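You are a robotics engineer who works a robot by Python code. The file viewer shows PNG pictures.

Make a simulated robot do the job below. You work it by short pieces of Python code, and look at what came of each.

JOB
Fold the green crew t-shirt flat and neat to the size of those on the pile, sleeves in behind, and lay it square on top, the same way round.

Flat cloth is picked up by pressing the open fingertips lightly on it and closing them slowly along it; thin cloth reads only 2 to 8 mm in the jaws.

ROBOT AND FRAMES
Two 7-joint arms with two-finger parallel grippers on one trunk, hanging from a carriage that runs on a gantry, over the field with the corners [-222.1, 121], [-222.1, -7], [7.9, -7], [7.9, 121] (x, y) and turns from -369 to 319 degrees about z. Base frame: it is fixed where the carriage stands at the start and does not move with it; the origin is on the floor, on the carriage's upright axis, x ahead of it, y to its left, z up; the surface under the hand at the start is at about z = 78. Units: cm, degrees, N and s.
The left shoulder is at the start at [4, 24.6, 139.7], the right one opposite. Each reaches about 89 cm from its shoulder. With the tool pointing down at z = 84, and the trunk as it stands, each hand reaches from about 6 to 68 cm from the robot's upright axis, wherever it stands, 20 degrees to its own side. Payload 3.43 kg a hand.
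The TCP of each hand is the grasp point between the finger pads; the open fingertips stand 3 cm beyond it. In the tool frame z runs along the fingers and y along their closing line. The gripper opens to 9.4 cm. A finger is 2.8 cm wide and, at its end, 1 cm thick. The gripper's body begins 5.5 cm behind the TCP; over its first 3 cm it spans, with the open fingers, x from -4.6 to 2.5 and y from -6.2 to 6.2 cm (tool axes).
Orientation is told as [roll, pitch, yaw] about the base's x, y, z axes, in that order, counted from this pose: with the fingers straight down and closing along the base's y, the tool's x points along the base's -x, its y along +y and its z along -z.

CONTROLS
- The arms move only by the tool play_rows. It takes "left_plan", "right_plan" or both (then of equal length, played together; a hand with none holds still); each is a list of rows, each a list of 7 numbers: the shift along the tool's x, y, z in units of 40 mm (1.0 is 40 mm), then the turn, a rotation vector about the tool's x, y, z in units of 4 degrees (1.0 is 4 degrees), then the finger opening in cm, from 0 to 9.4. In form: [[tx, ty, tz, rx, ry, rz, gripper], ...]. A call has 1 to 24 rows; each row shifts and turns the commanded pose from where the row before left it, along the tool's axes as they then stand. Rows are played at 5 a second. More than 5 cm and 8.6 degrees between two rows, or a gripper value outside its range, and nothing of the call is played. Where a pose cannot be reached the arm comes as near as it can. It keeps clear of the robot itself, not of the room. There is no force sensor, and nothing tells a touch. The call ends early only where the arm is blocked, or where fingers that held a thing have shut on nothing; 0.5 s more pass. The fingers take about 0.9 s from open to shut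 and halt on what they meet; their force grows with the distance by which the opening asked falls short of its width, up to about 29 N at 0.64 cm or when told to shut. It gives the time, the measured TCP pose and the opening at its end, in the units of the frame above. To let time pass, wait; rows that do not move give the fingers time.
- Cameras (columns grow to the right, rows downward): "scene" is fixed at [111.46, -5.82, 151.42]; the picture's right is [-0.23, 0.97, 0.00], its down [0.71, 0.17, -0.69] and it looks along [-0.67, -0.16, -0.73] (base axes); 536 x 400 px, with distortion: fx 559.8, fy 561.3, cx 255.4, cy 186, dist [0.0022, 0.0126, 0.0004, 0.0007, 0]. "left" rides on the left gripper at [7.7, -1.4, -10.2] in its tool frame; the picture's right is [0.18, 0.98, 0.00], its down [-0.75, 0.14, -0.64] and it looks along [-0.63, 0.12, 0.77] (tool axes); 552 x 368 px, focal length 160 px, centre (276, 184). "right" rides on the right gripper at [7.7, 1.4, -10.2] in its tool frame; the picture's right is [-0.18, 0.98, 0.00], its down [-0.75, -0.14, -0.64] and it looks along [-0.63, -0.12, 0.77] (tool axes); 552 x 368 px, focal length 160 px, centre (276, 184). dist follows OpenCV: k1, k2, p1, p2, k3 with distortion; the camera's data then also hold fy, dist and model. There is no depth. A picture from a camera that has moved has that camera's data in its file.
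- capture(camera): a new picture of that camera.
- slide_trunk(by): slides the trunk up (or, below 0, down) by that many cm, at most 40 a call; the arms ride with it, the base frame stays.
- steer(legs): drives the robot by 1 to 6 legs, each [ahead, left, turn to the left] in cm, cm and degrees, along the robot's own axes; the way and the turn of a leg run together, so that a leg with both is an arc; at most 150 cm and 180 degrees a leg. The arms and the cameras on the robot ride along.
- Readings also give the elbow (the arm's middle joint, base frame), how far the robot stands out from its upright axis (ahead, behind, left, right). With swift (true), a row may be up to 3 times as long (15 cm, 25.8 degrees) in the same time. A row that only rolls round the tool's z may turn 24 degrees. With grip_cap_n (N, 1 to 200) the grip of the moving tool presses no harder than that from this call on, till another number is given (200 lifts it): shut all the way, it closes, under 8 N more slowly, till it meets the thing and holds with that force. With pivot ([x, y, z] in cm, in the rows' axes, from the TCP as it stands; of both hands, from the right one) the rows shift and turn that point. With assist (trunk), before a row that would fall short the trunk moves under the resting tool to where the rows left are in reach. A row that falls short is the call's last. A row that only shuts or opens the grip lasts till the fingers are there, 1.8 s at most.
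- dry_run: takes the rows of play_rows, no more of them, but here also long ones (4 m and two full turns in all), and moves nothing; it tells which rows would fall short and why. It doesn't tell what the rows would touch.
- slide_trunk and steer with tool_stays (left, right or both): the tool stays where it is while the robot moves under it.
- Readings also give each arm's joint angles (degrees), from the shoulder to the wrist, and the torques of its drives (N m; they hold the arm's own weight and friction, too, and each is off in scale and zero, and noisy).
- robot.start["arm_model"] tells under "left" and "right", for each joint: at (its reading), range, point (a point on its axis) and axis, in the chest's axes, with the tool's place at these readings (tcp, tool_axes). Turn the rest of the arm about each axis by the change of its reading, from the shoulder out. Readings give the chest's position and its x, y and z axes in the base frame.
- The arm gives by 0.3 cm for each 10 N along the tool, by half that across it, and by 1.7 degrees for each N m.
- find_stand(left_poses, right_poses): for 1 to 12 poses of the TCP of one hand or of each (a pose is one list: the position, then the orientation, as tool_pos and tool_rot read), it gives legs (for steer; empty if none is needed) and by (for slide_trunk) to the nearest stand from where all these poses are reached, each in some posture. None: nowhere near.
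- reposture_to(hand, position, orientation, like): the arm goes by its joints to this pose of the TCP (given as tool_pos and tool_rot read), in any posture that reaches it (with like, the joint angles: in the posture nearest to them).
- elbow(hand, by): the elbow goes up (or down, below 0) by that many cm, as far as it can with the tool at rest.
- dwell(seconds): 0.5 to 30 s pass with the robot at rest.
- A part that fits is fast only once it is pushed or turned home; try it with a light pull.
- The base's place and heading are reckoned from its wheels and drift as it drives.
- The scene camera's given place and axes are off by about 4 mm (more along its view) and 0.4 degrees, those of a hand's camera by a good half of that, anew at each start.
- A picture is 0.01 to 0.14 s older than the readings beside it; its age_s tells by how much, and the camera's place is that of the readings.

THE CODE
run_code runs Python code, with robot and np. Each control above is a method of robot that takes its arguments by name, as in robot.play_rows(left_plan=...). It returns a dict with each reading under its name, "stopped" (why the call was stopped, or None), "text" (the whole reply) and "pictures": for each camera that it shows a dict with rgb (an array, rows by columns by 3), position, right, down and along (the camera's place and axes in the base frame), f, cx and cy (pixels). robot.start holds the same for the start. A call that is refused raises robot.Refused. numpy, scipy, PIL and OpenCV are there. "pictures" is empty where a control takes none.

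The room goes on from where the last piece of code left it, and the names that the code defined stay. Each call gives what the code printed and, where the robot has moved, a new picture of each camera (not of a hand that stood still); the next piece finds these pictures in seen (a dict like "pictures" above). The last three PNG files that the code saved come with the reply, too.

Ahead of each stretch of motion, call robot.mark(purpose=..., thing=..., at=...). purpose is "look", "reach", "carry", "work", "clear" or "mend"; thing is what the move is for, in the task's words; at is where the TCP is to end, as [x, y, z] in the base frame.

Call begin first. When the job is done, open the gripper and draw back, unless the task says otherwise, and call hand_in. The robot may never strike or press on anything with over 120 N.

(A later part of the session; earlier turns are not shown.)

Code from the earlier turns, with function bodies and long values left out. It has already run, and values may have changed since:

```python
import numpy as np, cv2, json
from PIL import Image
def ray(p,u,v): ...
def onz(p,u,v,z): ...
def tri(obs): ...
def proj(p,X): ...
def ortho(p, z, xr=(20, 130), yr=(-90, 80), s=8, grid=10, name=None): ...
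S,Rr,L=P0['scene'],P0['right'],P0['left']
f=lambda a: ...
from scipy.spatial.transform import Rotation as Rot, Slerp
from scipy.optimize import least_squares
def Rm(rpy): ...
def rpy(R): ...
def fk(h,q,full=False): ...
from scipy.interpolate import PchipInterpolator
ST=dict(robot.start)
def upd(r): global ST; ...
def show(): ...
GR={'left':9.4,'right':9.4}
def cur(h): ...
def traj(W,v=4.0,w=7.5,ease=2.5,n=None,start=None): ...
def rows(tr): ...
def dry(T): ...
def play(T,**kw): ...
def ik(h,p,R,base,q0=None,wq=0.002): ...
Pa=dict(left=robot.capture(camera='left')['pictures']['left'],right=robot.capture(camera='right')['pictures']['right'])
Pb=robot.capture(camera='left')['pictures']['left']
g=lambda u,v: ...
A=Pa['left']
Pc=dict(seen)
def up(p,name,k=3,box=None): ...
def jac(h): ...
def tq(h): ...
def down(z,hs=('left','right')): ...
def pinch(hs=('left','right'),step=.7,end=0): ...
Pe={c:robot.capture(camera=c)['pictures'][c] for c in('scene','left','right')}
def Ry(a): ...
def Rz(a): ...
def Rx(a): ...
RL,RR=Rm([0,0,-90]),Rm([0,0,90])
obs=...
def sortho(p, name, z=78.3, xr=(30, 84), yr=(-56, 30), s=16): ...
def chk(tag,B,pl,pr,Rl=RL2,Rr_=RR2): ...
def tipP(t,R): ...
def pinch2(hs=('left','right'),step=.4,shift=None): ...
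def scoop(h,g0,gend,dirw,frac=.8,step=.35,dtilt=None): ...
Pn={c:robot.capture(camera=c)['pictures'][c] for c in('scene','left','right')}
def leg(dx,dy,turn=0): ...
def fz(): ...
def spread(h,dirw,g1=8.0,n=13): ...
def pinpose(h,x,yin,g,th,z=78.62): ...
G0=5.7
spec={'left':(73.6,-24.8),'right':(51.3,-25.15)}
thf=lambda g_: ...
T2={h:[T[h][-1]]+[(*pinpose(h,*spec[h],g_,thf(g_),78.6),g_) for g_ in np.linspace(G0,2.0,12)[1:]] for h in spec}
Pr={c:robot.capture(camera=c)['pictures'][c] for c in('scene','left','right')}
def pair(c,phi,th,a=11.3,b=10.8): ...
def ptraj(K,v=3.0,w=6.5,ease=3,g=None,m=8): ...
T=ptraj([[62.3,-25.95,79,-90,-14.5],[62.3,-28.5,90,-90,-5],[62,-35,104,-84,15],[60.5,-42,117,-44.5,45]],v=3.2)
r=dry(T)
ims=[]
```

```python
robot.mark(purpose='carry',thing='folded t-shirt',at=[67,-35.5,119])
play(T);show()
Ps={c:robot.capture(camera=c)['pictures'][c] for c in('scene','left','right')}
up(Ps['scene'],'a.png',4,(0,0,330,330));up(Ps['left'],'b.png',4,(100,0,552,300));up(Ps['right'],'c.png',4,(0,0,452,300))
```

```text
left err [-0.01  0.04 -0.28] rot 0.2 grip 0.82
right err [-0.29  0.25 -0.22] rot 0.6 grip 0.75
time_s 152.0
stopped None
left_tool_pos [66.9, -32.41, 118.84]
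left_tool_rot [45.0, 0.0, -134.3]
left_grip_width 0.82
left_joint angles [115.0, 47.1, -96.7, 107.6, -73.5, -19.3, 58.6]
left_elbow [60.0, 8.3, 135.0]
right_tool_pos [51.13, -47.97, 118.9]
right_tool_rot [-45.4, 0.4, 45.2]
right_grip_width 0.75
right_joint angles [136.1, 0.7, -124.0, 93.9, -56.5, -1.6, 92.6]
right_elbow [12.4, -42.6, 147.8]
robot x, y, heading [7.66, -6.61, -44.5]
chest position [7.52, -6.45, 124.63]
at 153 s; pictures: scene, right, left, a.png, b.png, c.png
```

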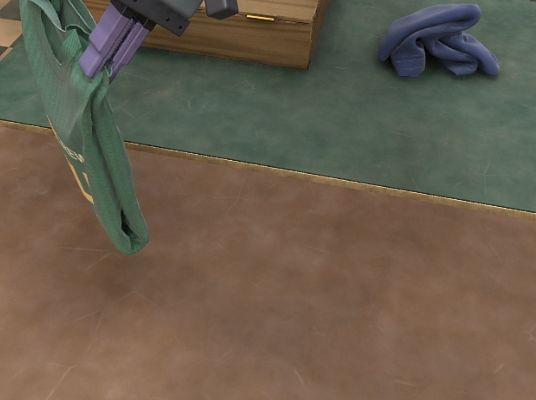

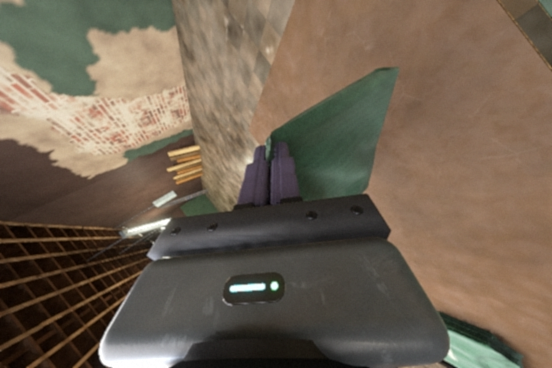

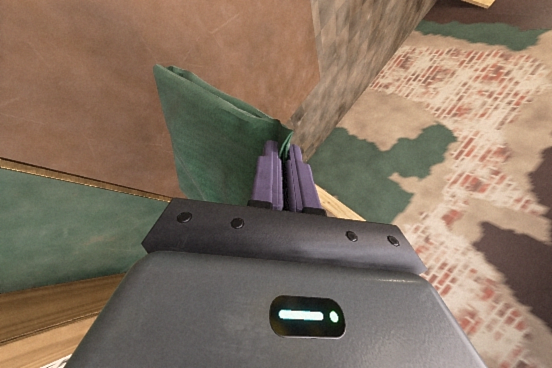

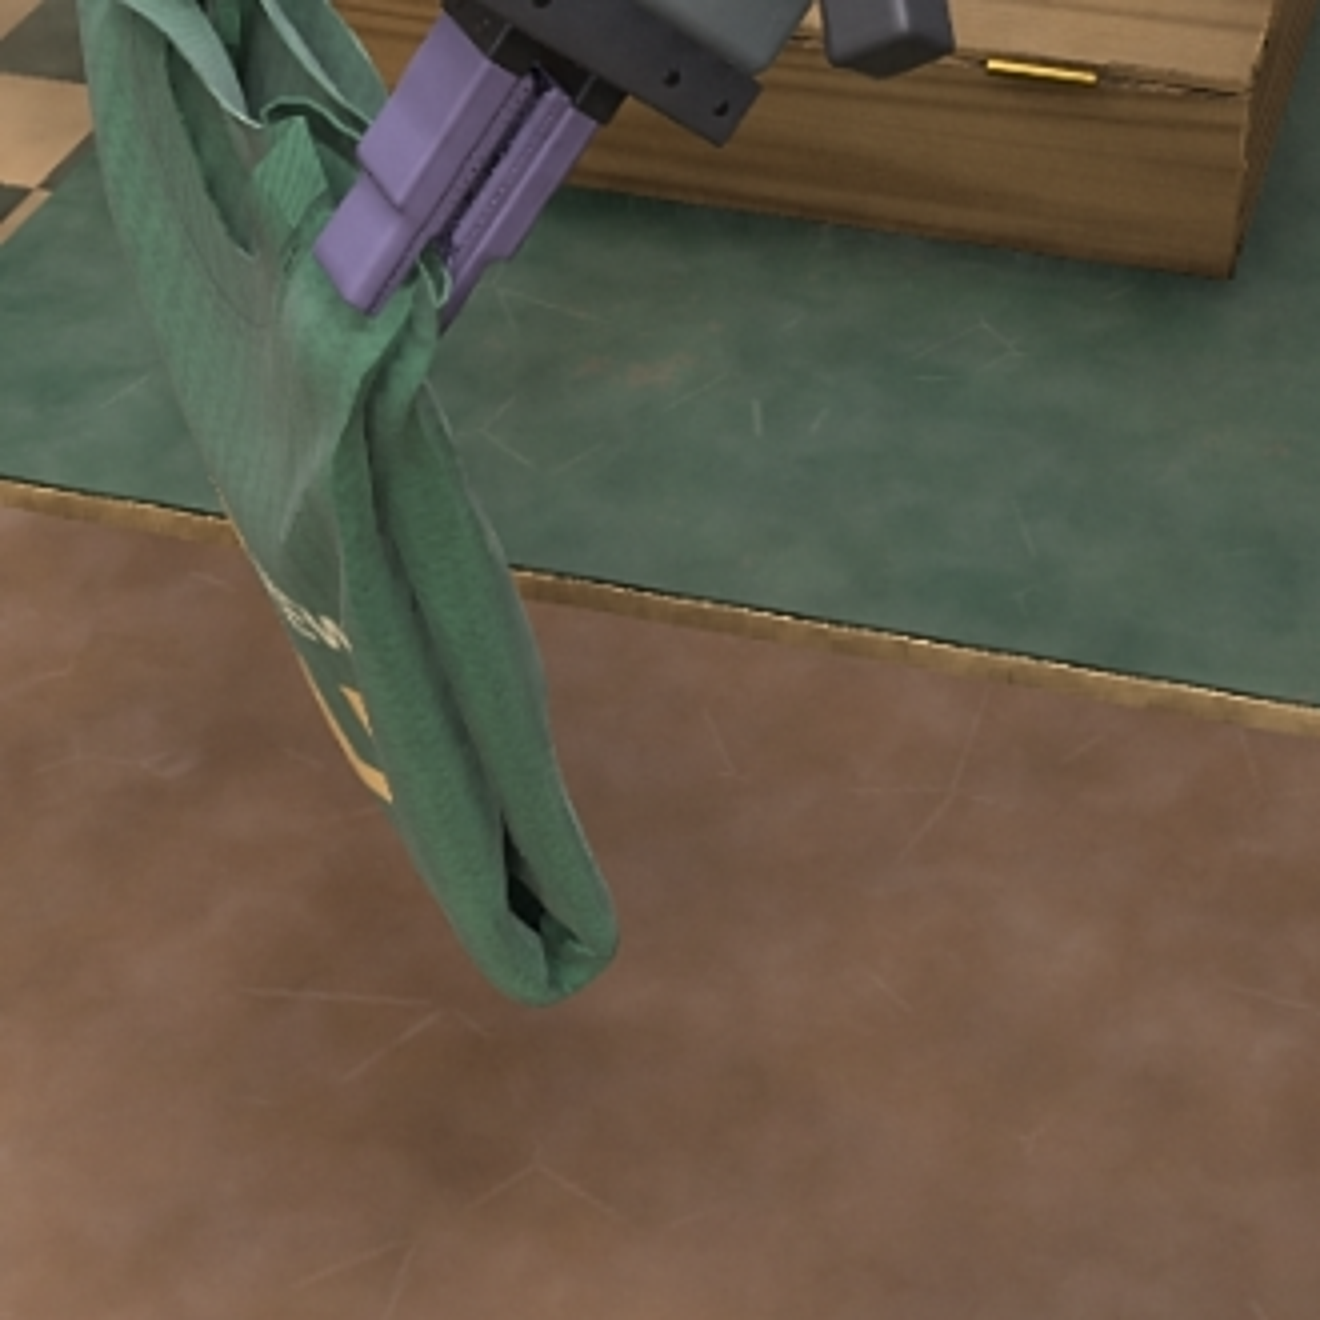

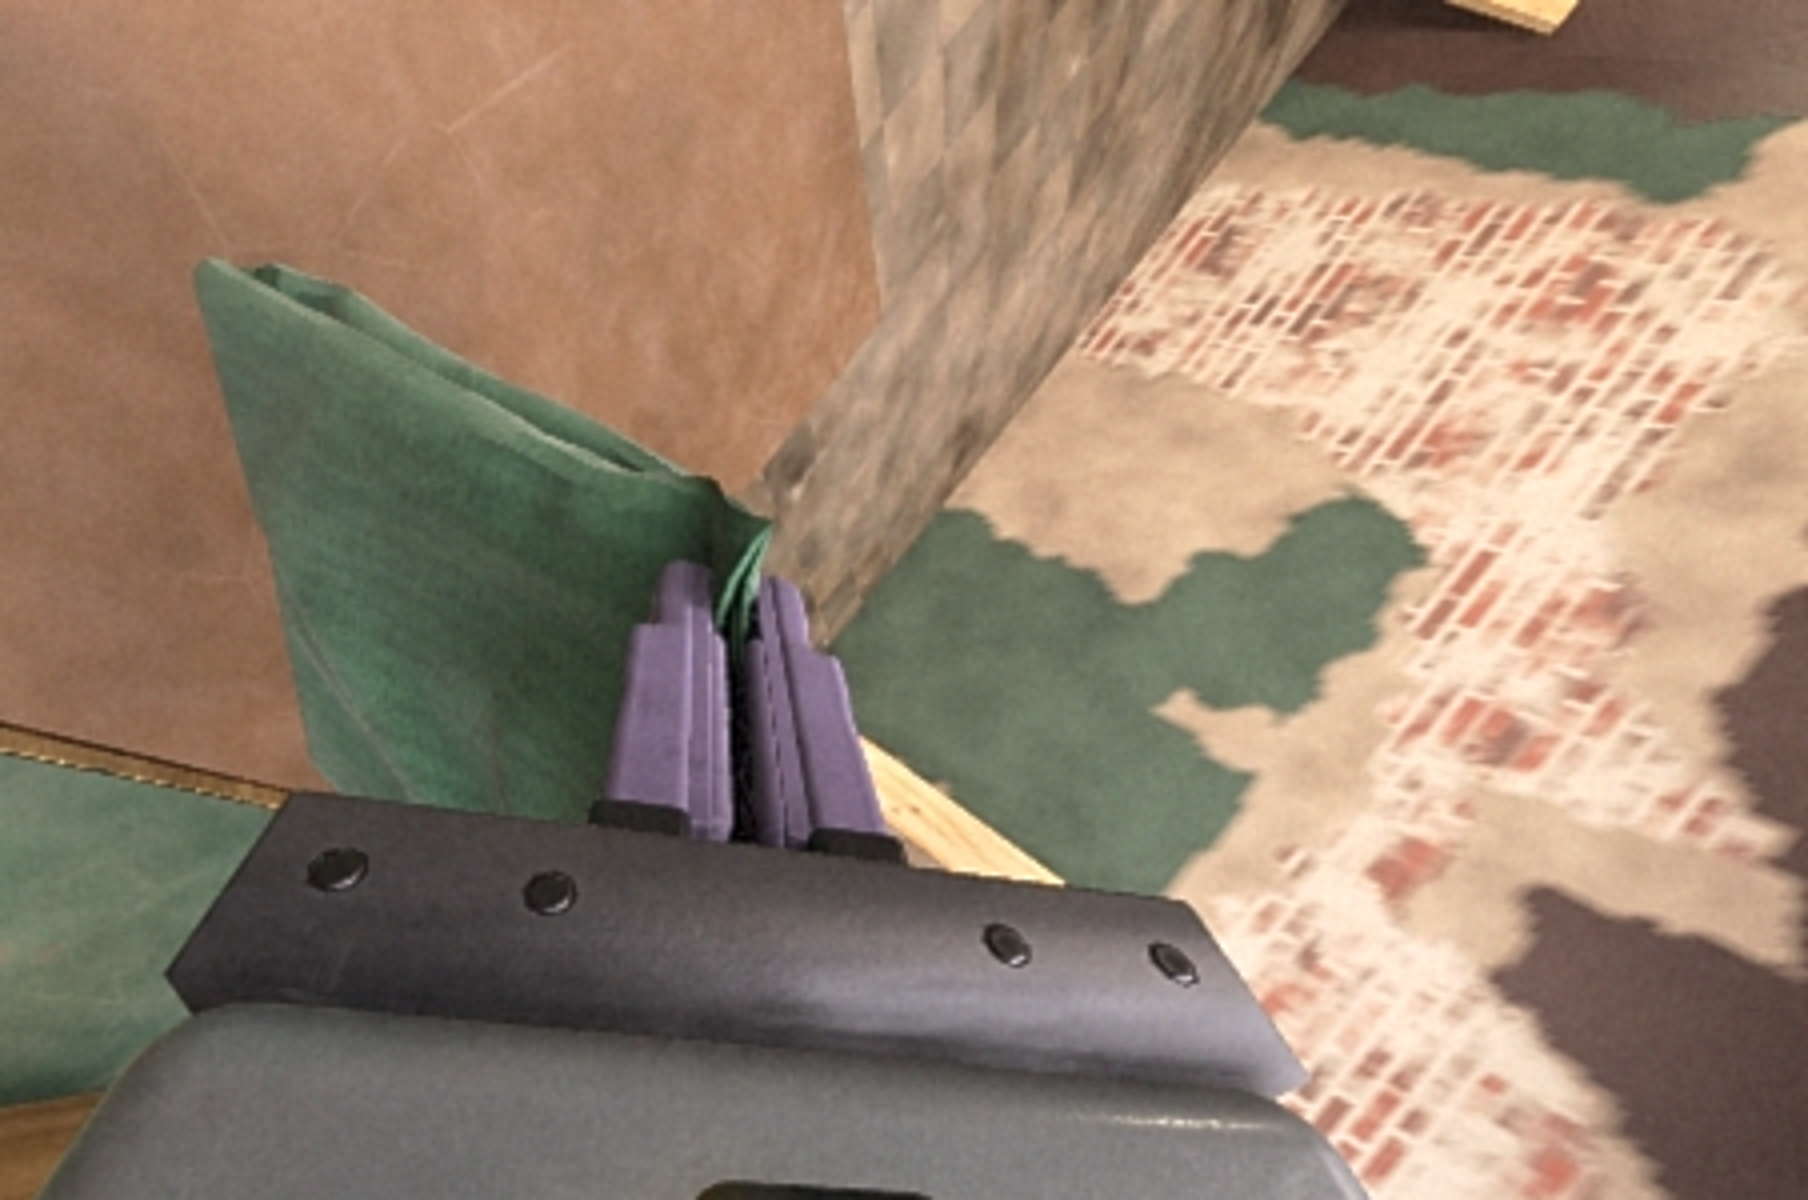

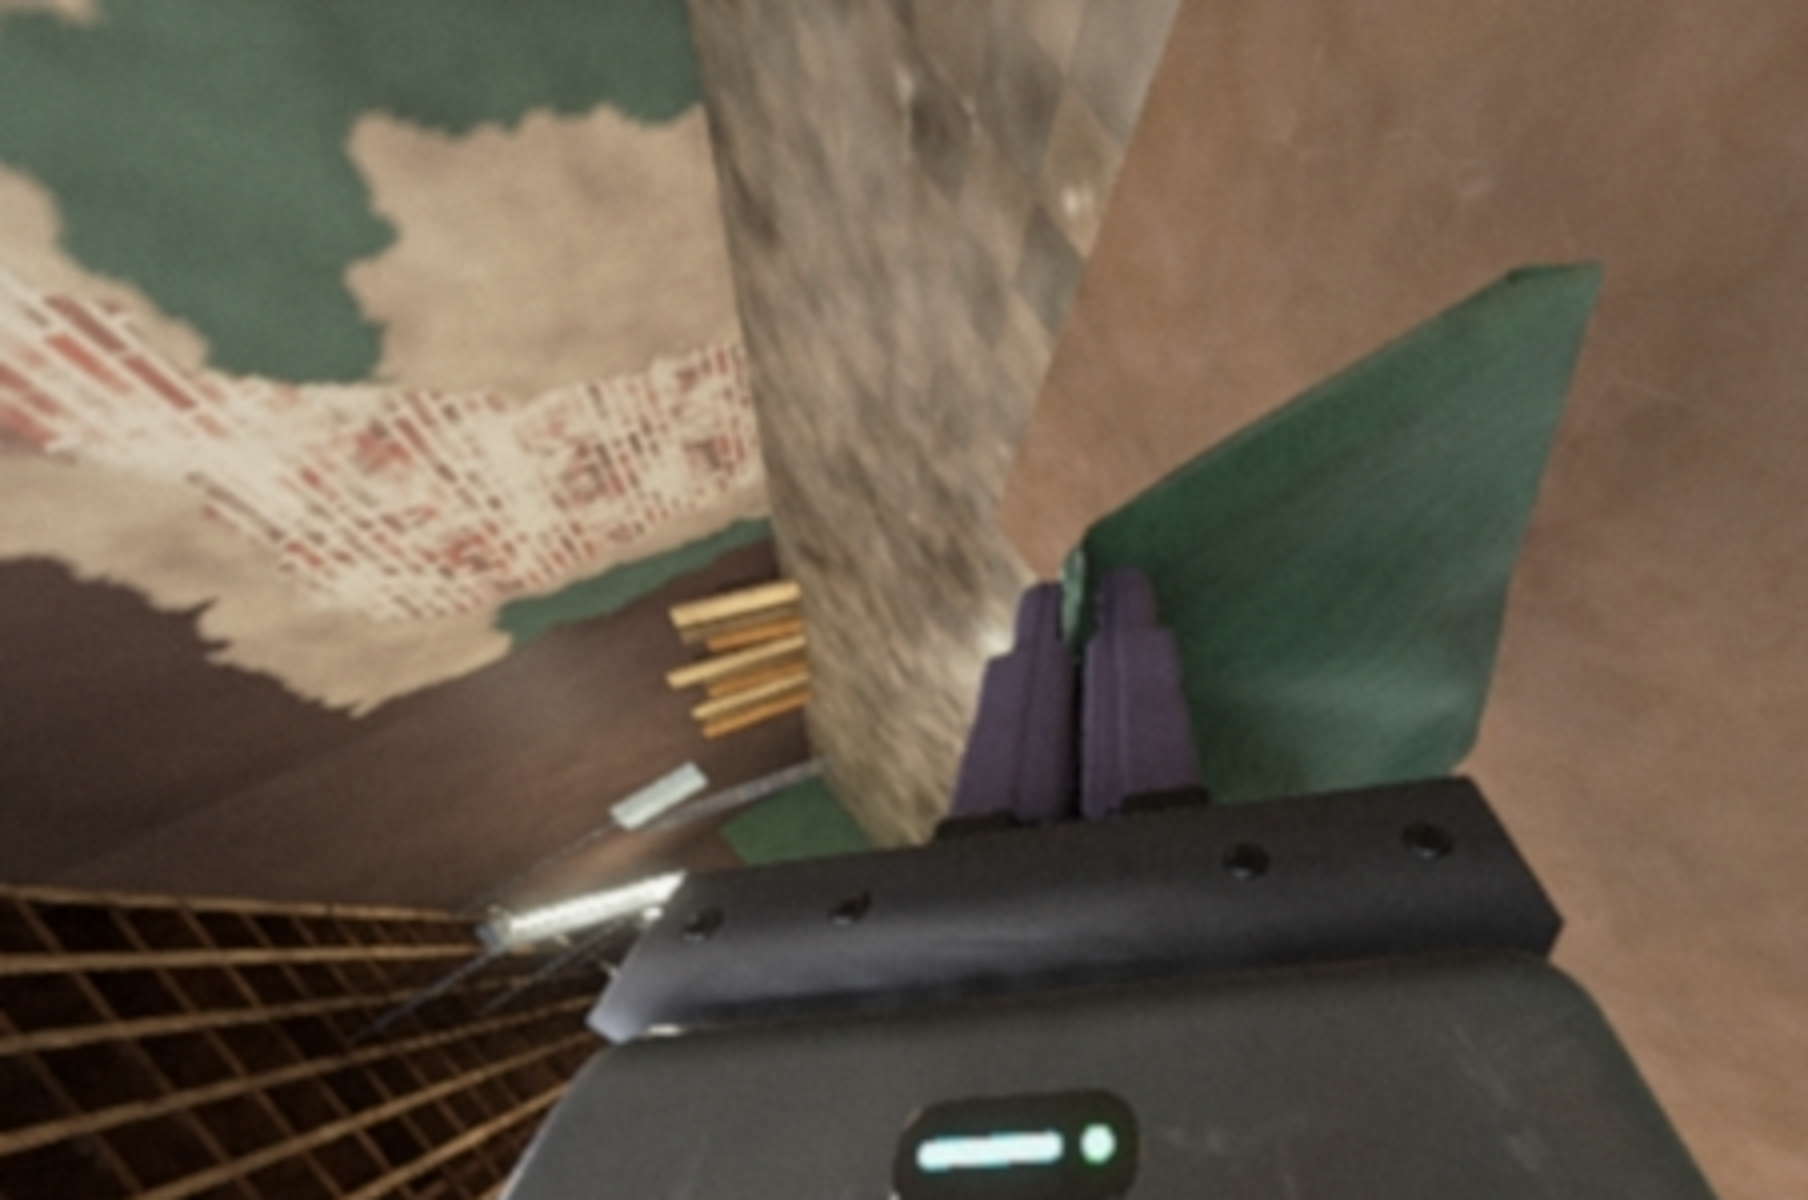

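```python
Sx=sortho(Ps['scene'],None)
print('L corner',tri([(Sx,565/4,985/4),(Ps['left'],100+235/4,265/4),(Ps['right'],1465/4,755/4)]))
print('R corner',tri([(Ps['left'],100+315/4,775/4),(Ps['right'],1575/4,266/4)]))
for h in GR: print(h,'tips',(cur(h)[0]+3*cur(h)[1][:,2]).round(1))
robot.mark(purpose='carry',thing='folded t-shirt, to the pile',at=[72,68,119])
hd=ST['robot x, y, heading'][2];turn=-4.0-hd
a=np.radians(-4.0);dx,dy=0.1,51.3-ST['chest position'][1]
r=upd(robot.steer(legs=[[0,0,float(turn)],[float(dx*np.cos(a)+dy*np.sin(a)),float(-dx*np.sin(a)+dy*np.cos(a)),0]]));show()
Pt={c:robot.capture(camera=c)['pictures'][c] for c in('left','right')}
up(Pt['left'],'b.png',4,(0,0,400,300));up(Pt['right'],'c.png',4,(152,0,552,300))
```

```text
L corner (array([ 69.59075568, -32.08180854,  89.07589739]), [0.32, 0.15, 0.27])
R corner (array([ 49.61770753, -50.16721209,  90.73438895]), [0.91, 0.91])
left tips [ 68.4 -33.9 116.7]
right tips [ 52.6 -49.5 116.8]
time_s 158.1
stopped None
left_tool_pos [69.31, 68.97, 118.86]
left_tool_rot [44.9, -0.1, -93.7]
left_grip_width 0.8
left_joint angles [115.0, 47.2, -96.6, 107.5, -73.3, -19.1, 58.3]
left_elbow [37.5, 95.4, 135.0]
right_tool_pos [67.46, 46.83, 118.9]
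right_tool_rot [-45.5, 0.4, 85.8]
right_grip_width 0.75
right_joint angles [136.1, 0.7, -124.0, 94.0, -56.6, -1.6, 92.7]
right_elbow [34.6, 25.7, 147.8]
robot x, y, heading [7.36, 50.06, -3.8]
chest position [7.33, 49.89, 124.63]
at 159 s; pictures: scene, right, left, b.png, c.png
```

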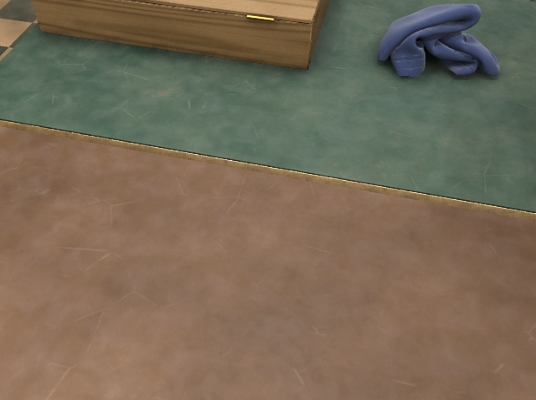

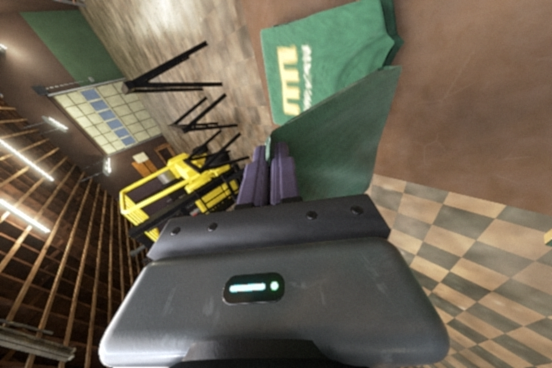

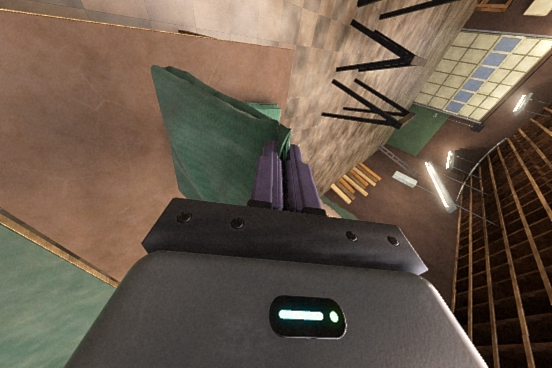

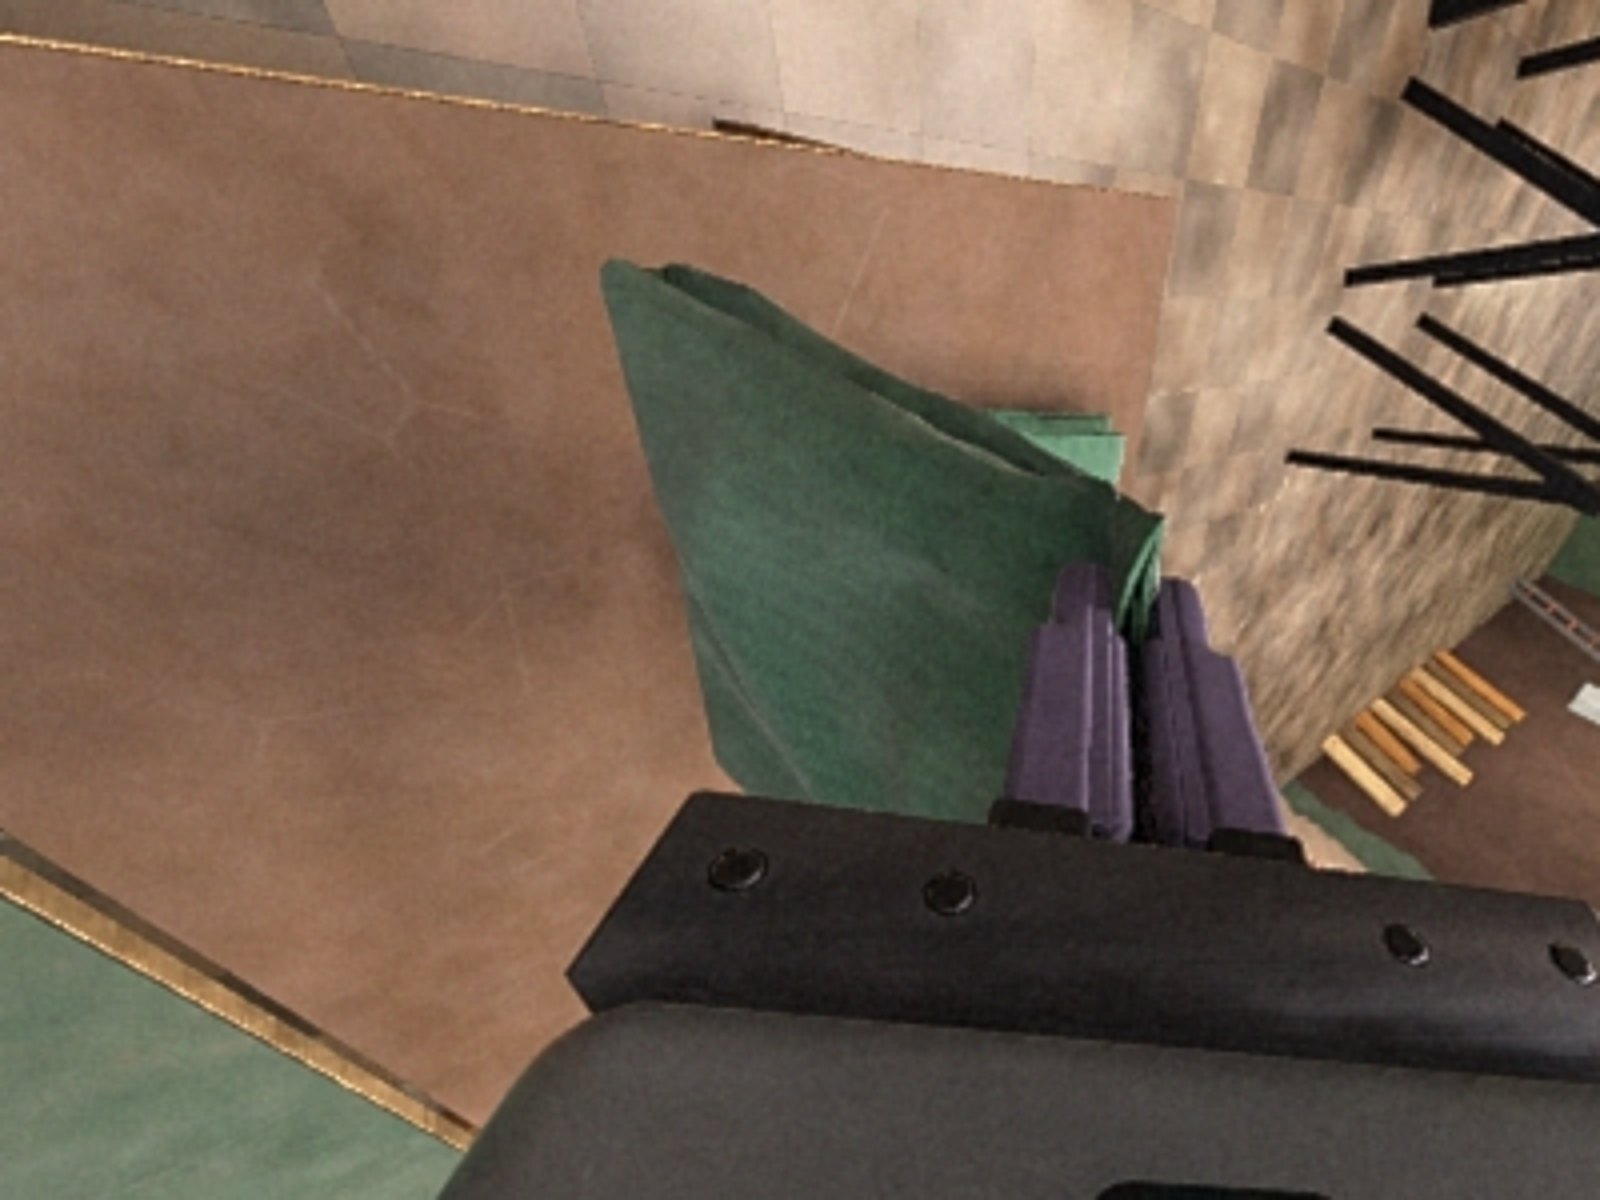

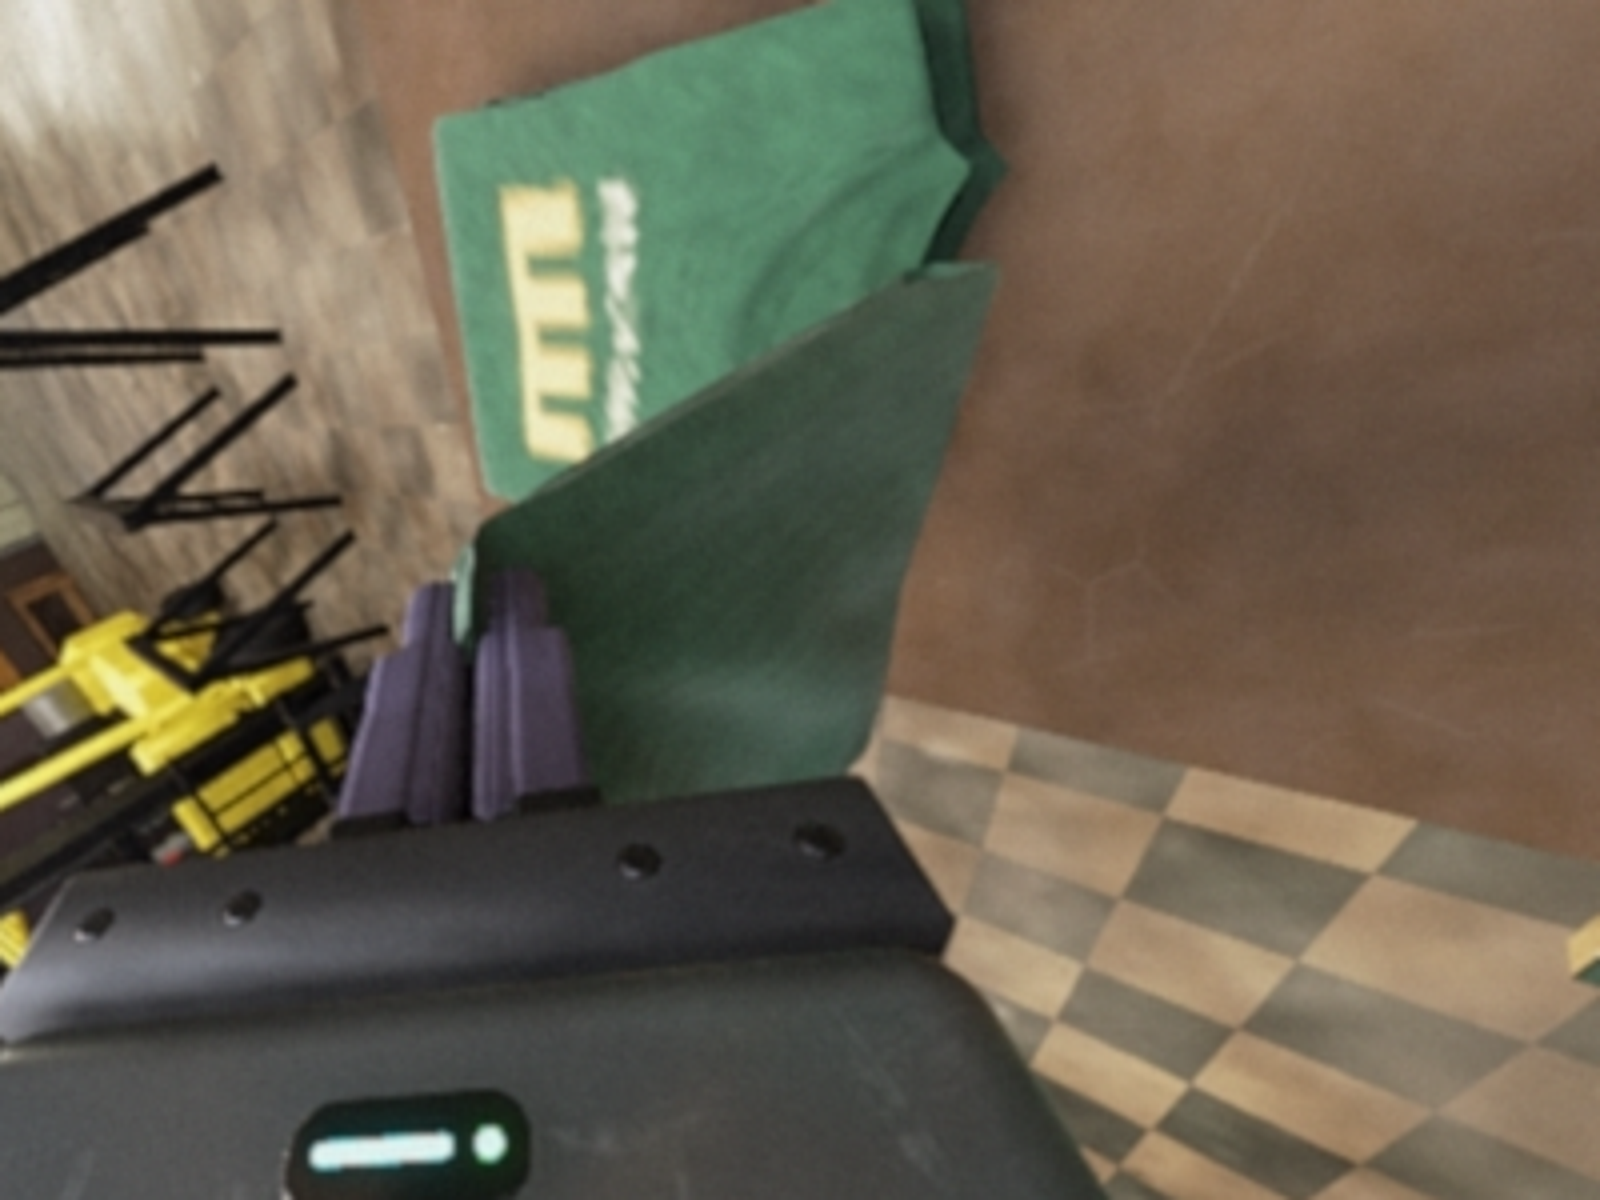

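```python
ims=[ortho(Pt['right'],83.8,xr=(62,112),yr=(27,67),s=16,grid=5),ortho(Pb,83.8,xr=(62,112),yr=(27,67),s=16,grid=5)]
Image.fromarray(np.hstack(ims)).save('a.png')
a=ortho(Pt['right'],78.05,xr=(30,125),yr=(20,85),s=10,grid=5);b=ortho(Pt['left'],78.05,xr=(30,125),yr=(20,85),s=10,grid=5)
Image.fromarray(np.hstack([b,a])).save('b.png')
c8=lambda u,v,x0,y0,k:(x0+(u+.5)/k-.5,y0+(v+.5)/k-.5)
print('farL',tri([(Pt['right'],*c8(492,493,152,0,4)),(Pt['left'],*c8(1124,436,0,0,4))]))
print('neckR',tri([(Pt['right'],*c8(968,163,152,0,4)),(Pb,*c8(545,200,220,0,8)),(Pn['left'],*c8(877,777,140,0,8))]))
print('shR',tri([(Pb,*c8(228,330,220,0,8)),(Pn['left'],*c8(1120,730,140,0,8))]))
print('shL',tri([(Pb,*c8(1195,700,220,0,8)),(Pn['left'],*c8(160,305,140,0,8)),(A,*g(842,490))]))
B=(7.33,49.89,-3.8,124.63)
for cz in(124.6,116):
  for x in(99,101,102,103):
    p=pair([x,45.2,114.5],-7.2,84 if cz>120 else 88);B=(7.33,49.89,-3.8,cz)
    print(cz,x,ik('left',*p['left'],B)[:3],ik('right',*p['right'],B)[:3])
```

```text
farL (array([109.26117046,  57.69572604,  82.90833947]), [0.02, 0.02])
neckR (array([71.3121359 , 41.55966574, 81.67583839]), [0.7, 0.68, 0.02])
shR (array([74.14902292, 34.88232366, 82.3939005 ]), [0.09, 0.09])
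shL (array([77.09572299, 62.34312003, 83.04434521]), [0.22, 0.51, 0.51])
124.6 99 (array([  96.,    8., -125.,   40.,   -3.,  -24.,   36.]), np.float64(0.0), np.float64(0.0)) (array([ 101.,   -5., -146.,   39.,  -19.,  -27.,   67.]), np.float64(0.0), np.float64(0.0))
124.6 101 (array([  91.,    1., -124.,   23.,   -3.,  -16.,   35.]), np.float64(0.01), np.float64(0.0)) (array([  93.,  -10., -146.,   20.,  -17.,  -19.,   62.]), np.float64(0.01), np.float64(0.0))
124.6 102 (array([  85.,   -3., -109.,   10.,   -1.,  -10.,   19.]), np.float64(0.53), np.float64(0.2)) (array([ 84.,  -8., -97.,  10.,  -2., -21.,   8.]), np.float64(0.41), np.float64(0.4))
124.6 103 (array([  85.,   -3., -102.,   10.,   -1.,   -9.,   12.]), np.float64(1.5), np.float64(0.4)) (array([ 84.,  -8., -93.,  10.,  -1., -20.,   4.]), np.float64(1.31), np.float64(1.3))
116 99 (array([ 102.,    9., -123.,   43.,   -5.,  -25.,   35.]), np.float64(0.0), np.float64(0.0)) (array([ 109.,   -5., -146.,   42.,  -20.,  -27.,   68.]), np.float64(0.0), np.float64(0.0))
116 101 (array([  98.,    4., -123.,   29.,   -5.,  -18.,   35.]), np.float64(0.0), np.float64(0.0)) (array([ 102.,   -8., -146.,   27.,  -19.,  -20.,   64.]), np.float64(0.0), np.float64(0.0))
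116 102 (array([  93.,   -3., -121.,   13.,   -4.,  -10.,   32.]), np.float64(0.04), np.float64(0.0)) (array([  93.,   -9., -118.,   11.,  -11.,  -20.,   31.]), np.float64(0.05), np.float64(0.1))
116 103 (array([ 90.,  -3., -92.,  10.,  -2., -10.,   2.]), np.float64(0.97), np.float64(0.3)) (array([ 89.,  -8., -89.,  10.,  -1., -21.,  -1.]), np.float64(0.83), np.float64(0.8))
at 159 s; pictures: a.png, b.png
```

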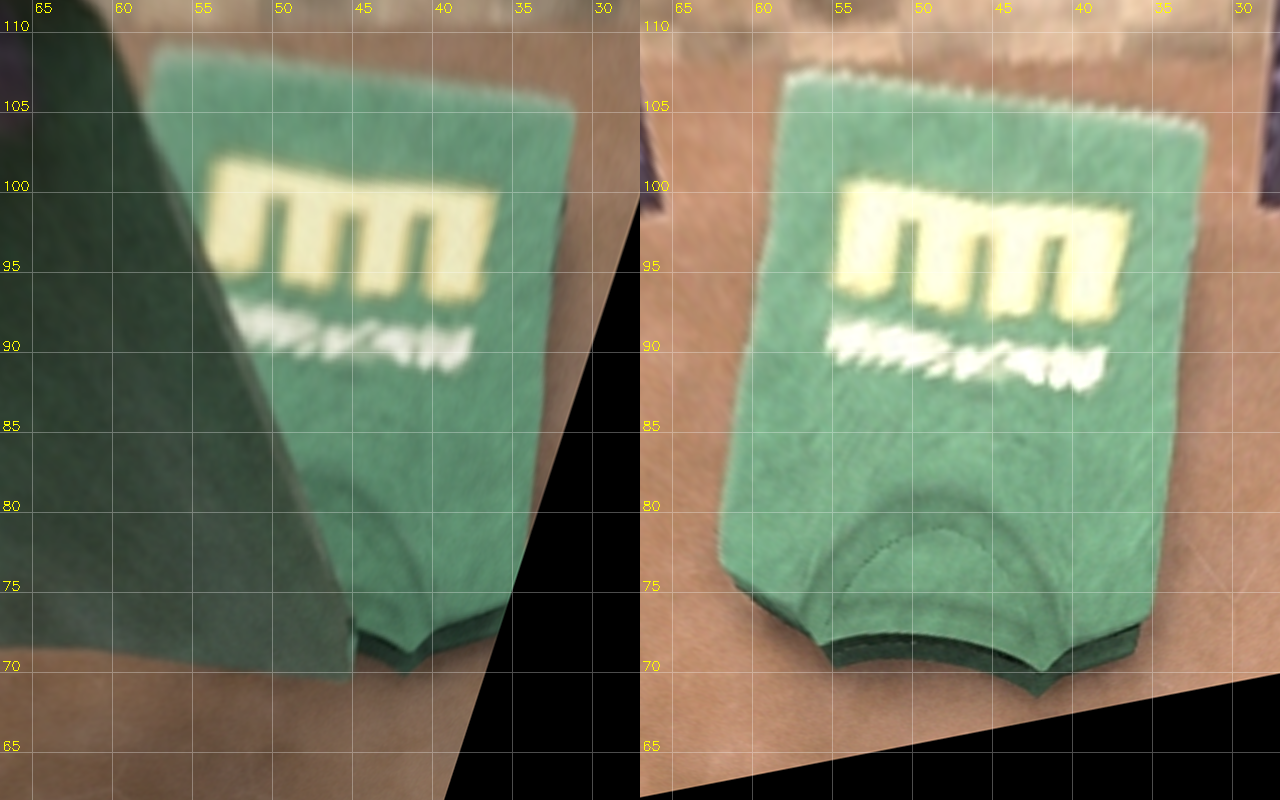

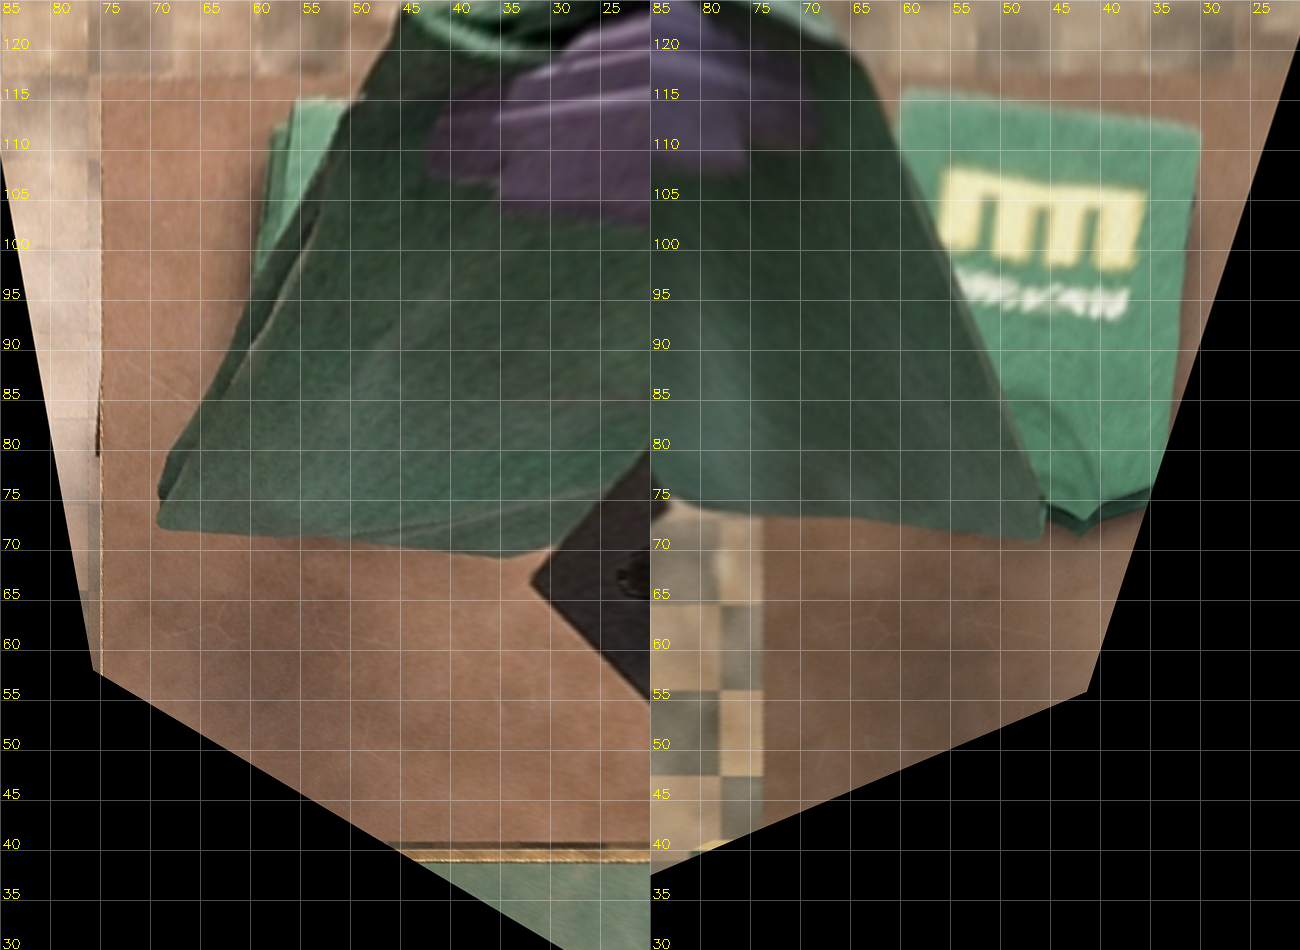

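```python
t3=lambda u,v:(f(u),f(v))
V={'S':(S,'s',0),'L0':(L,'l',0),'R0':(Rr,'r',0),'La':(A,'l',1),'Ra':(Pa['right'],'r',1),'Lb':(Pb,'l',1),'Lc':(Pc['left'],'l',1),'Rc':(Pc['right'],'r',1),'Ln':(Pn['left'],'l',2),'Lt':(Pt['left'],'l',3),'Rt':(Pt['right'],'r',3)}
F={'hem':(78.28,{'S':t3(1216,769),'R0':t3(1494,309),'L0':t3(853,423),'Lc':t3(524,290)}),
'pit':(78.28,{'S':t3(493,627),'R0':t3(950,402),'L0':t3(231,309)}),
'sl':(78.35,{'S':t3(545,575),'R0':t3(968,343),'L0':t3(220,235)}),
'tip':(78.28,{'S':t3(390,443),'R0':t3(780,255),'Rc':t3(1352,560)}),
'lg1':(78.28,{'S':t3(405,860),'R0':t3(965,542),'L0':t3(360,511)}),
'lg2':(78.28,{'S':t3(277,832),'R0':t3(896,549),'L0':t3(268,501)}),
'hemf':(78.28,{'R0':t3(1255,683),'Lb':t3(484,350)}),
'nk1':(78.28,{'R0':t3(704,585),'Rc':t3(590,296)}),
'nk2':(78.28,{'L0':t3(102,599),'Rc':t3(194,383)}),
'seam':(78.28,{'S':t3(100,600),'R0':t3(710,481),'Rc':t3(1001,401)}),
'neckR':(None,{'Rt':c8(968,163,152,0,4),'Lb':c8(545,200,220,0,8),'Ln':c8(877,777,140,0,8),'La':g(492,293)}),
'neckL':(None,{'Lb':c8(1108,450,220,0,8),'Ln':c8(410,566,140,0,8),'La':g(797,374)}),
'neckRb':(None,{'Rt':c8(1007,170,152,0,4),'Lb':c8(582,98,220,0,8),'La':g(437,205)}),
'shR':(None,{'Lb':c8(228,330,220,0,8),'Ln':c8(1120,730,140,0,8)}),
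'shL':(None,{'Lb':c8(1195,700,220,0,8),'Ln':c8(160,305,140,0,8),'La':g(842,490)}),
'farR':(None,{'Lb':c8(135,1155,220,0,8),'Rt':c8(435,120,152,0,4),'R0':t3(1497,697)}),
'farL':(None,{'Lb':c8(692,1297,220,0,8),'Rt':c8(492,495,152,0,4),'Lt':c8(1124,436,0,0,4)}),
'plogo':(None,{'Lb':c8(248,1090,220,0,8),'Rt':c8(502,186,152,0,4),'R0':t3(1580,668)}),
'plogo2':(None,{'Lb':c8(655,1198,220,0,8),'Rt':c8(530,460,152,0,4)})}
names=list(F)
X0=[tri([(V[k][0],*uv) for k,uv in F[n][1].items()])[0] for n in names]
def corr(p,cam,od=None):
    q=dict(p);M=np.array([p['right'],p['down'],p['along']]).T
    M2=M@Rot.from_rotvec(np.radians(cam[3:])).as_matrix();pos=p['position']+M@cam[:3]
    if od is not None:
        Z=Rz(od[2]);c=np.array([8,25,0]);pos=Z@(pos-c)+c+[od[0],od[1],0];M2=Z@M2
    q.update(position=pos,right=M2[:,0],down=M2[:,1],along=M2[:,2]);return q
CT={'l':dict(position=np.array([7.7,-1.4,-10.2]),right=np.array([.184,.983,0]),down=np.array([-.754,.141,-.642]),along=np.array([-.631,.118,.767]),f=160.2,cx=276,cy=184),
    'r':dict(position=np.array([7.7,1.4,-10.2]),right=np.array([-.184,.983,0]),down=np.array([-.754,-.141,-.642]),along=np.array([-.631,-.118,.767]),f=160.2,cx=276,cy=184)}
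def res(x):
    cam={'s':x[0:6],'l':x[6:12],'r':x[12:18]};od=np.vstack([np.zeros(3),x[18:27].reshape(3,3)]);X=x[27:].reshape(-1,3);o=[]
    Q={k:corr(p,cam[c],od[s_]) for k,(p,c,s_) in V.items()}
    for n,P in zip(names,X):
        for k,uv in F[n][1].items(): o+=list((np.array(proj(Q[k],P),float)-uv)/.7)
        if F[n][0]: o.append((P[2]-F[n][0])/.08)
    for P,(u,v) in obs: o+=list((np.array(proj(Q['S'],P),float)-t3(u,v))/1.2)
    o+=list((np.array(proj(corr(CT['l'],cam['l']),[1.35,0,2.95]),float)-(279.3,142.5))/[.7,2])
    o+=list((np.array(proj(corr(CT['r'],cam['r']),[1.35,0,2.95]),float)-(269.7,144.7))/[.8,2])
    o+=list(x[0:6]/.45)+list(x[6:18]/.27)+list((od[1:]/np.array([[.1,.1,.1],[.3,.3,.2],[.4,.4,.25]])).ravel())
    return np.array(o)
sol=least_squares(res,np.r_[np.zeros(27),np.ravel(X0)],loss='soft_l1');x=sol.x
print('cam',x[:18].round(2).reshape(3,6));print('od',x[18:27].round(2).reshape(3,3),'rms',np.sqrt((res(x)**2).mean()))
CAM={'scene':x[0:6],'left':x[6:12],'right':x[12:18]};od=x[24:27]
PX={}
for n,P in zip(names,x[27:].reshape(-1,3)):
    c=np.array([8,25,0]);PX[n]=Rz(-od[2])@(P-c-[od[0],od[1],0])+c
    if F[n][0] is None: print(n,P.round(2),'-> now',PX[n].round(2))
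```

```text
cam [[-0.02  0.31 -0.66 -0.17 -0.07 -0.24]
 [-0.05  0.19  0.31  0.03 -0.21 -0.02]
 [ 0.32  0.32 -0.69 -0.04  0.12  0.35]]
od [[-0.   -0.01  0.03]
 [-0.03  0.21  0.11]
 [ 0.05  0.3   0.  ]] rms 0.5407006987582347
neckR [70.9  41.72 82.18] -> now [70.85 41.41 82.18]
neckL [72.74 56.54 81.95] -> now [72.69 56.23 81.95]
neckRb [70.34 42.39 78.22] -> now [70.3  42.08 78.22]
shR [73.99 34.96 83.65] -> now [73.94 34.65 83.65]
shL [77.14 61.99 83.32] -> now [77.1  61.67 83.32]
farR [104.73  31.3   83.21] -> now [104.68  30.98  83.21]
farL [108.09  58.08  83.49] -> now [108.04  57.77  83.49]
plogo [99.   36.17 83.55] -> now [98.96 35.86 83.55]
plogo2 [103.15  54.93  81.99] -> now [103.11  54.61  81.99]
at 159 s; pictures: none, as the robot has not moved
```

```python
PSI=-7.0;U=np.array([np.cos(np.radians(PSI)),np.sin(np.radians(PSI)),0]);C0=np.array([78.4,47.8,0])
def cen(s_,z,lat=0): return C0+s_*U+lat*np.array([-U[1],U[0],0])+[0,0,z]
def sim(rowsxz,zeta,w,tau,stretch=1,Lh=27.7,top=83.5):
    P=np.array(rowsxz,float);dur=np.full(len(P)-1,.2);dur[:3]*=stretch;tt=np.r_[0,np.cumsum(dur)]
    dt=.002;a=P[0].copy();b=P[0].copy();vb=np.zeros(2);th=0;om=0;best=0
    for t in np.arange(0,tt[-1]+.5,dt):
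        u=np.array([np.interp(t,tt,P[:,0]),np.interp(t,tt,P[:,1])]);acc=(u-b)/tau**2-2*vb/tau;vb+=acc*dt;b+=vb*dt
        Le=981/w**2;om+=(-(981+acc[1])/Le*np.sin(th)-acc[0]/Le*np.cos(th)-2*zeta*w*om)*dt;th+=om*dt
        xb,zb=b[0]+Lh*np.sin(th),b[1]-Lh*np.cos(th);best=max(best,xb)
        if zb<top: return round(t,2),round(xb,1),round(best,1)
for name,rw in dict(A=[(0,114.5),(10,114.5),(18.5,114.5),(20.5,111.5),(20,107),(17.5,103)],B=[(-2,114.5),(9,114.5),(19,114),(21,110),(20,106),(17.5,102)],C=[(0,114),(11,114),(20,113.5),(21,109),(20,105),(17.5,101)]).items():
    print(name,'target 28.2:',[sim(rw,z_,w_,.11,st) for st in(1,1.35) for z_,w_ in((.1,7),(.3,7),(.2,8.5))])
robot.mark(purpose='carry',thing='folded t-shirt, in line with the pile',at=[float(v) for v in pair(cen(-1,114.6),PSI,66)['left'][0].round(1)])
c=np.mean([cur(h)[0]+3*cur(h)[1][:,2] for h in GR],0)
T=ptraj([[*c,-3.9,45],[*cen(-1,114.6),PSI,66]],v=2.2,w=4,ease=3)
r=dry(T)
if 'short' not in r['text']: play(T)
show()
```

```text
A target 28.2: [(np.float64(0.87), np.float64(27.7), np.float64(27.7)), (np.float64(0.82), np.float64(24.3), np.float64(24.3)), (np.float64(0.83), np.float64(25.0), np.float64(25.4)), (np.float64(1.02), np.float64(23.9), np.float64(24.7)), (np.float64(1.01), np.float64(22.7), np.float64(22.8)), (np.float64(1.0), np.float64(21.5), np.float64(22.3))]
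B target 28.2: [(np.float64(0.83), np.float64(29.0), np.float64(29.0)), (np.float64(0.76), np.float64(24.2), np.float64(24.2)), (np.float64(0.79), np.float64(26.7), np.float64(26.8)), (np.float64(0.97), np.float64(25.9), np.float64(26.0)), (np.float64(0.95), np.float64(23.7), np.float64(23.7)), (np.float64(0.94), np.float64(23.2), np.float64(23.4))]
C target 28.2: [(np.float64(0.76), np.float64(28.0), np.float64(28.0)), (np.float64(0.71), np.float64(23.1), np.float64(23.1)), (np.float64(0.75), np.float64(26.9), np.float64(26.9)), (np.float64(0.92), np.float64(26.4), np.float64(26.4)), (np.float64(0.89), np.float64(23.8), np.float64(23.8)), (np.float64(0.89), np.float64(23.9), np.float64(24.0))]
8 rows; dry: every row is in reach
left err [-0.01  0.05  0.04] rot 0.3 grip 0.8
right err [-0.03  0.01 -0.  ] rot 0.3 grip 0.72
time_s 160.9
stopped None
left_tool_pos [76.05, 59.52, 115.86]
left_tool_rot [65.8, 0.2, -97.0]
left_grip_width 0.8
left_joint angles [105.2, 37.3, -102.0, 102.3, -46.4, -44.7, 47.8]
left_elbow [42.1, 90.5, 131.6]
right_tool_pos [73.34, 37.55, 115.82]
right_tool_rot [-65.9, -0.1, 83.3]
right_grip_width 0.72
right_joint angles [125.0, 12.7, -127.3, 99.0, -52.9, -36.4, 86.5]
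right_elbow [37.9, 18.3, 142.4]
robot x, y, heading [7.36, 50.09, -3.8]
chest position [7.34, 49.95, 124.65]
at 161 s; pictures: scene, right, left
```

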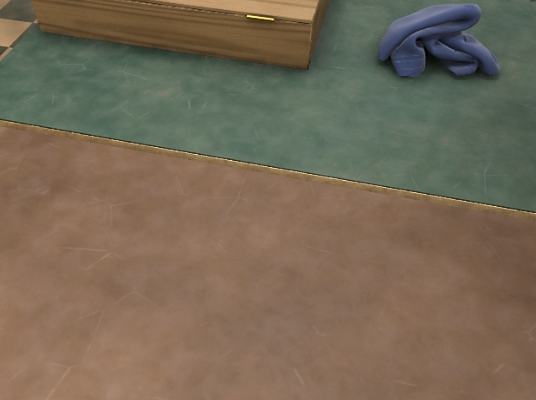

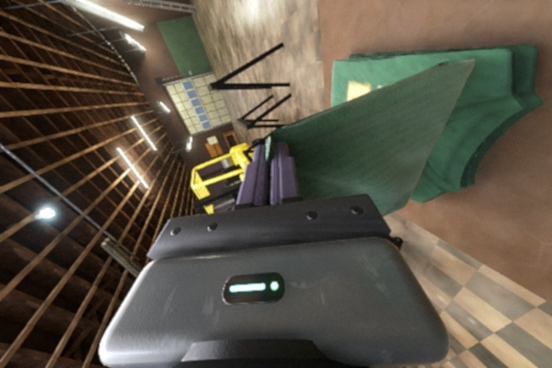

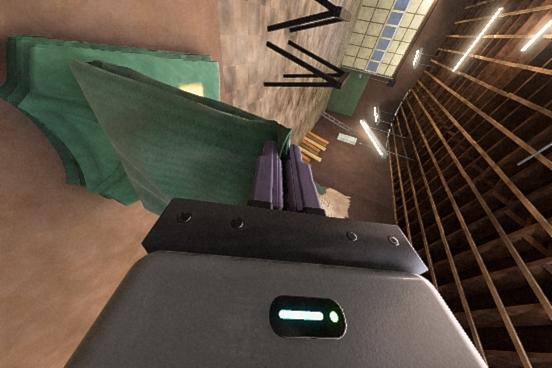

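```python
print(U,PSI,C0,PX,GR)
show()
```

```text
[ 0.99254615 -0.12186934  0.        ] -7.0 [78.4 47.8  0. ] {'hem': array([54.11943407,  4.81804489, 78.25034623]), 'pit': array([ 53.83933277, -36.49021725,  78.28521585]), 'sl': array([ 49.36693107, -34.78713446,  78.31505327]), 'tip': array([ 40.69572551, -48.19294335,  78.28952238]), 'lg1': array([ 69.91693446, -35.29600972,  78.26992253]), 'lg2': array([ 69.93011933, -42.43627695,  78.27152058]), 'hemf': array([103.27086298,   4.70794834,  78.3054273 ]), 'nk1': array([ 70.97917106, -65.6046774 ,  78.26220021]), 'nk2': array([ 86.54267704, -65.68147589,  78.27114606]), 'seam': array([ 57.60157334, -59.45170285,  78.29441654]), 'neckR': array([70.84983424, 41.41246628, 82.18107049]), 'neckL': array([72.6916801 , 56.23276021, 81.94686926]), 'neckRb': array([70.29867419, 42.0758556 , 78.21678579]), 'shR': array([73.94040781, 34.65049943, 83.65423548]), 'shL': array([77.09662974, 61.67447108, 83.3228413 ]), 'farR': array([104.67913038,  30.98227164,  83.21424155]), 'farL': array([108.04216076,  57.7661935 ,  83.49363642]), 'plogo': array([98.95554515, 35.8614673 , 83.54655025]), 'plogo2': array([103.10873809,  54.61246854,  81.9890828 ])} {'left': np.float64(0.0), 'right': np.float64(0.0)}
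time_s 160.9
stopped None
left_tool_pos [76.05, 59.52, 115.86]
left_tool_rot [65.8, 0.2, -97.0]
left_grip_width 0.8
left_joint angles [105.2, 37.3, -102.0, 102.3, -46.4, -44.7, 47.8]
left_elbow [42.1, 90.5, 131.6]
right_tool_pos [73.34, 37.55, 115.82]
right_tool_rot [-65.9, -0.1, 83.3]
right_grip_width 0.72
right_joint angles [125.0, 12.7, -127.3, 99.0, -52.9, -36.4, 86.5]
right_elbow [37.9, 18.3, 142.4]
robot x, y, heading [7.36, 50.09, -3.8]
chest position [7.34, 49.95, 124.65]
at 161 s; pictures: none, as the robot has not moved
```

```python
print(seen.keys())
for k in ('left','right','scene'):
    if k in seen: up(seen[k],k+'_v.png',2)
```

```text
dict_keys(['scene', 'right', 'left'])
at 161 s; pictures: left_v.png, right_v.png, scene_v.png
```

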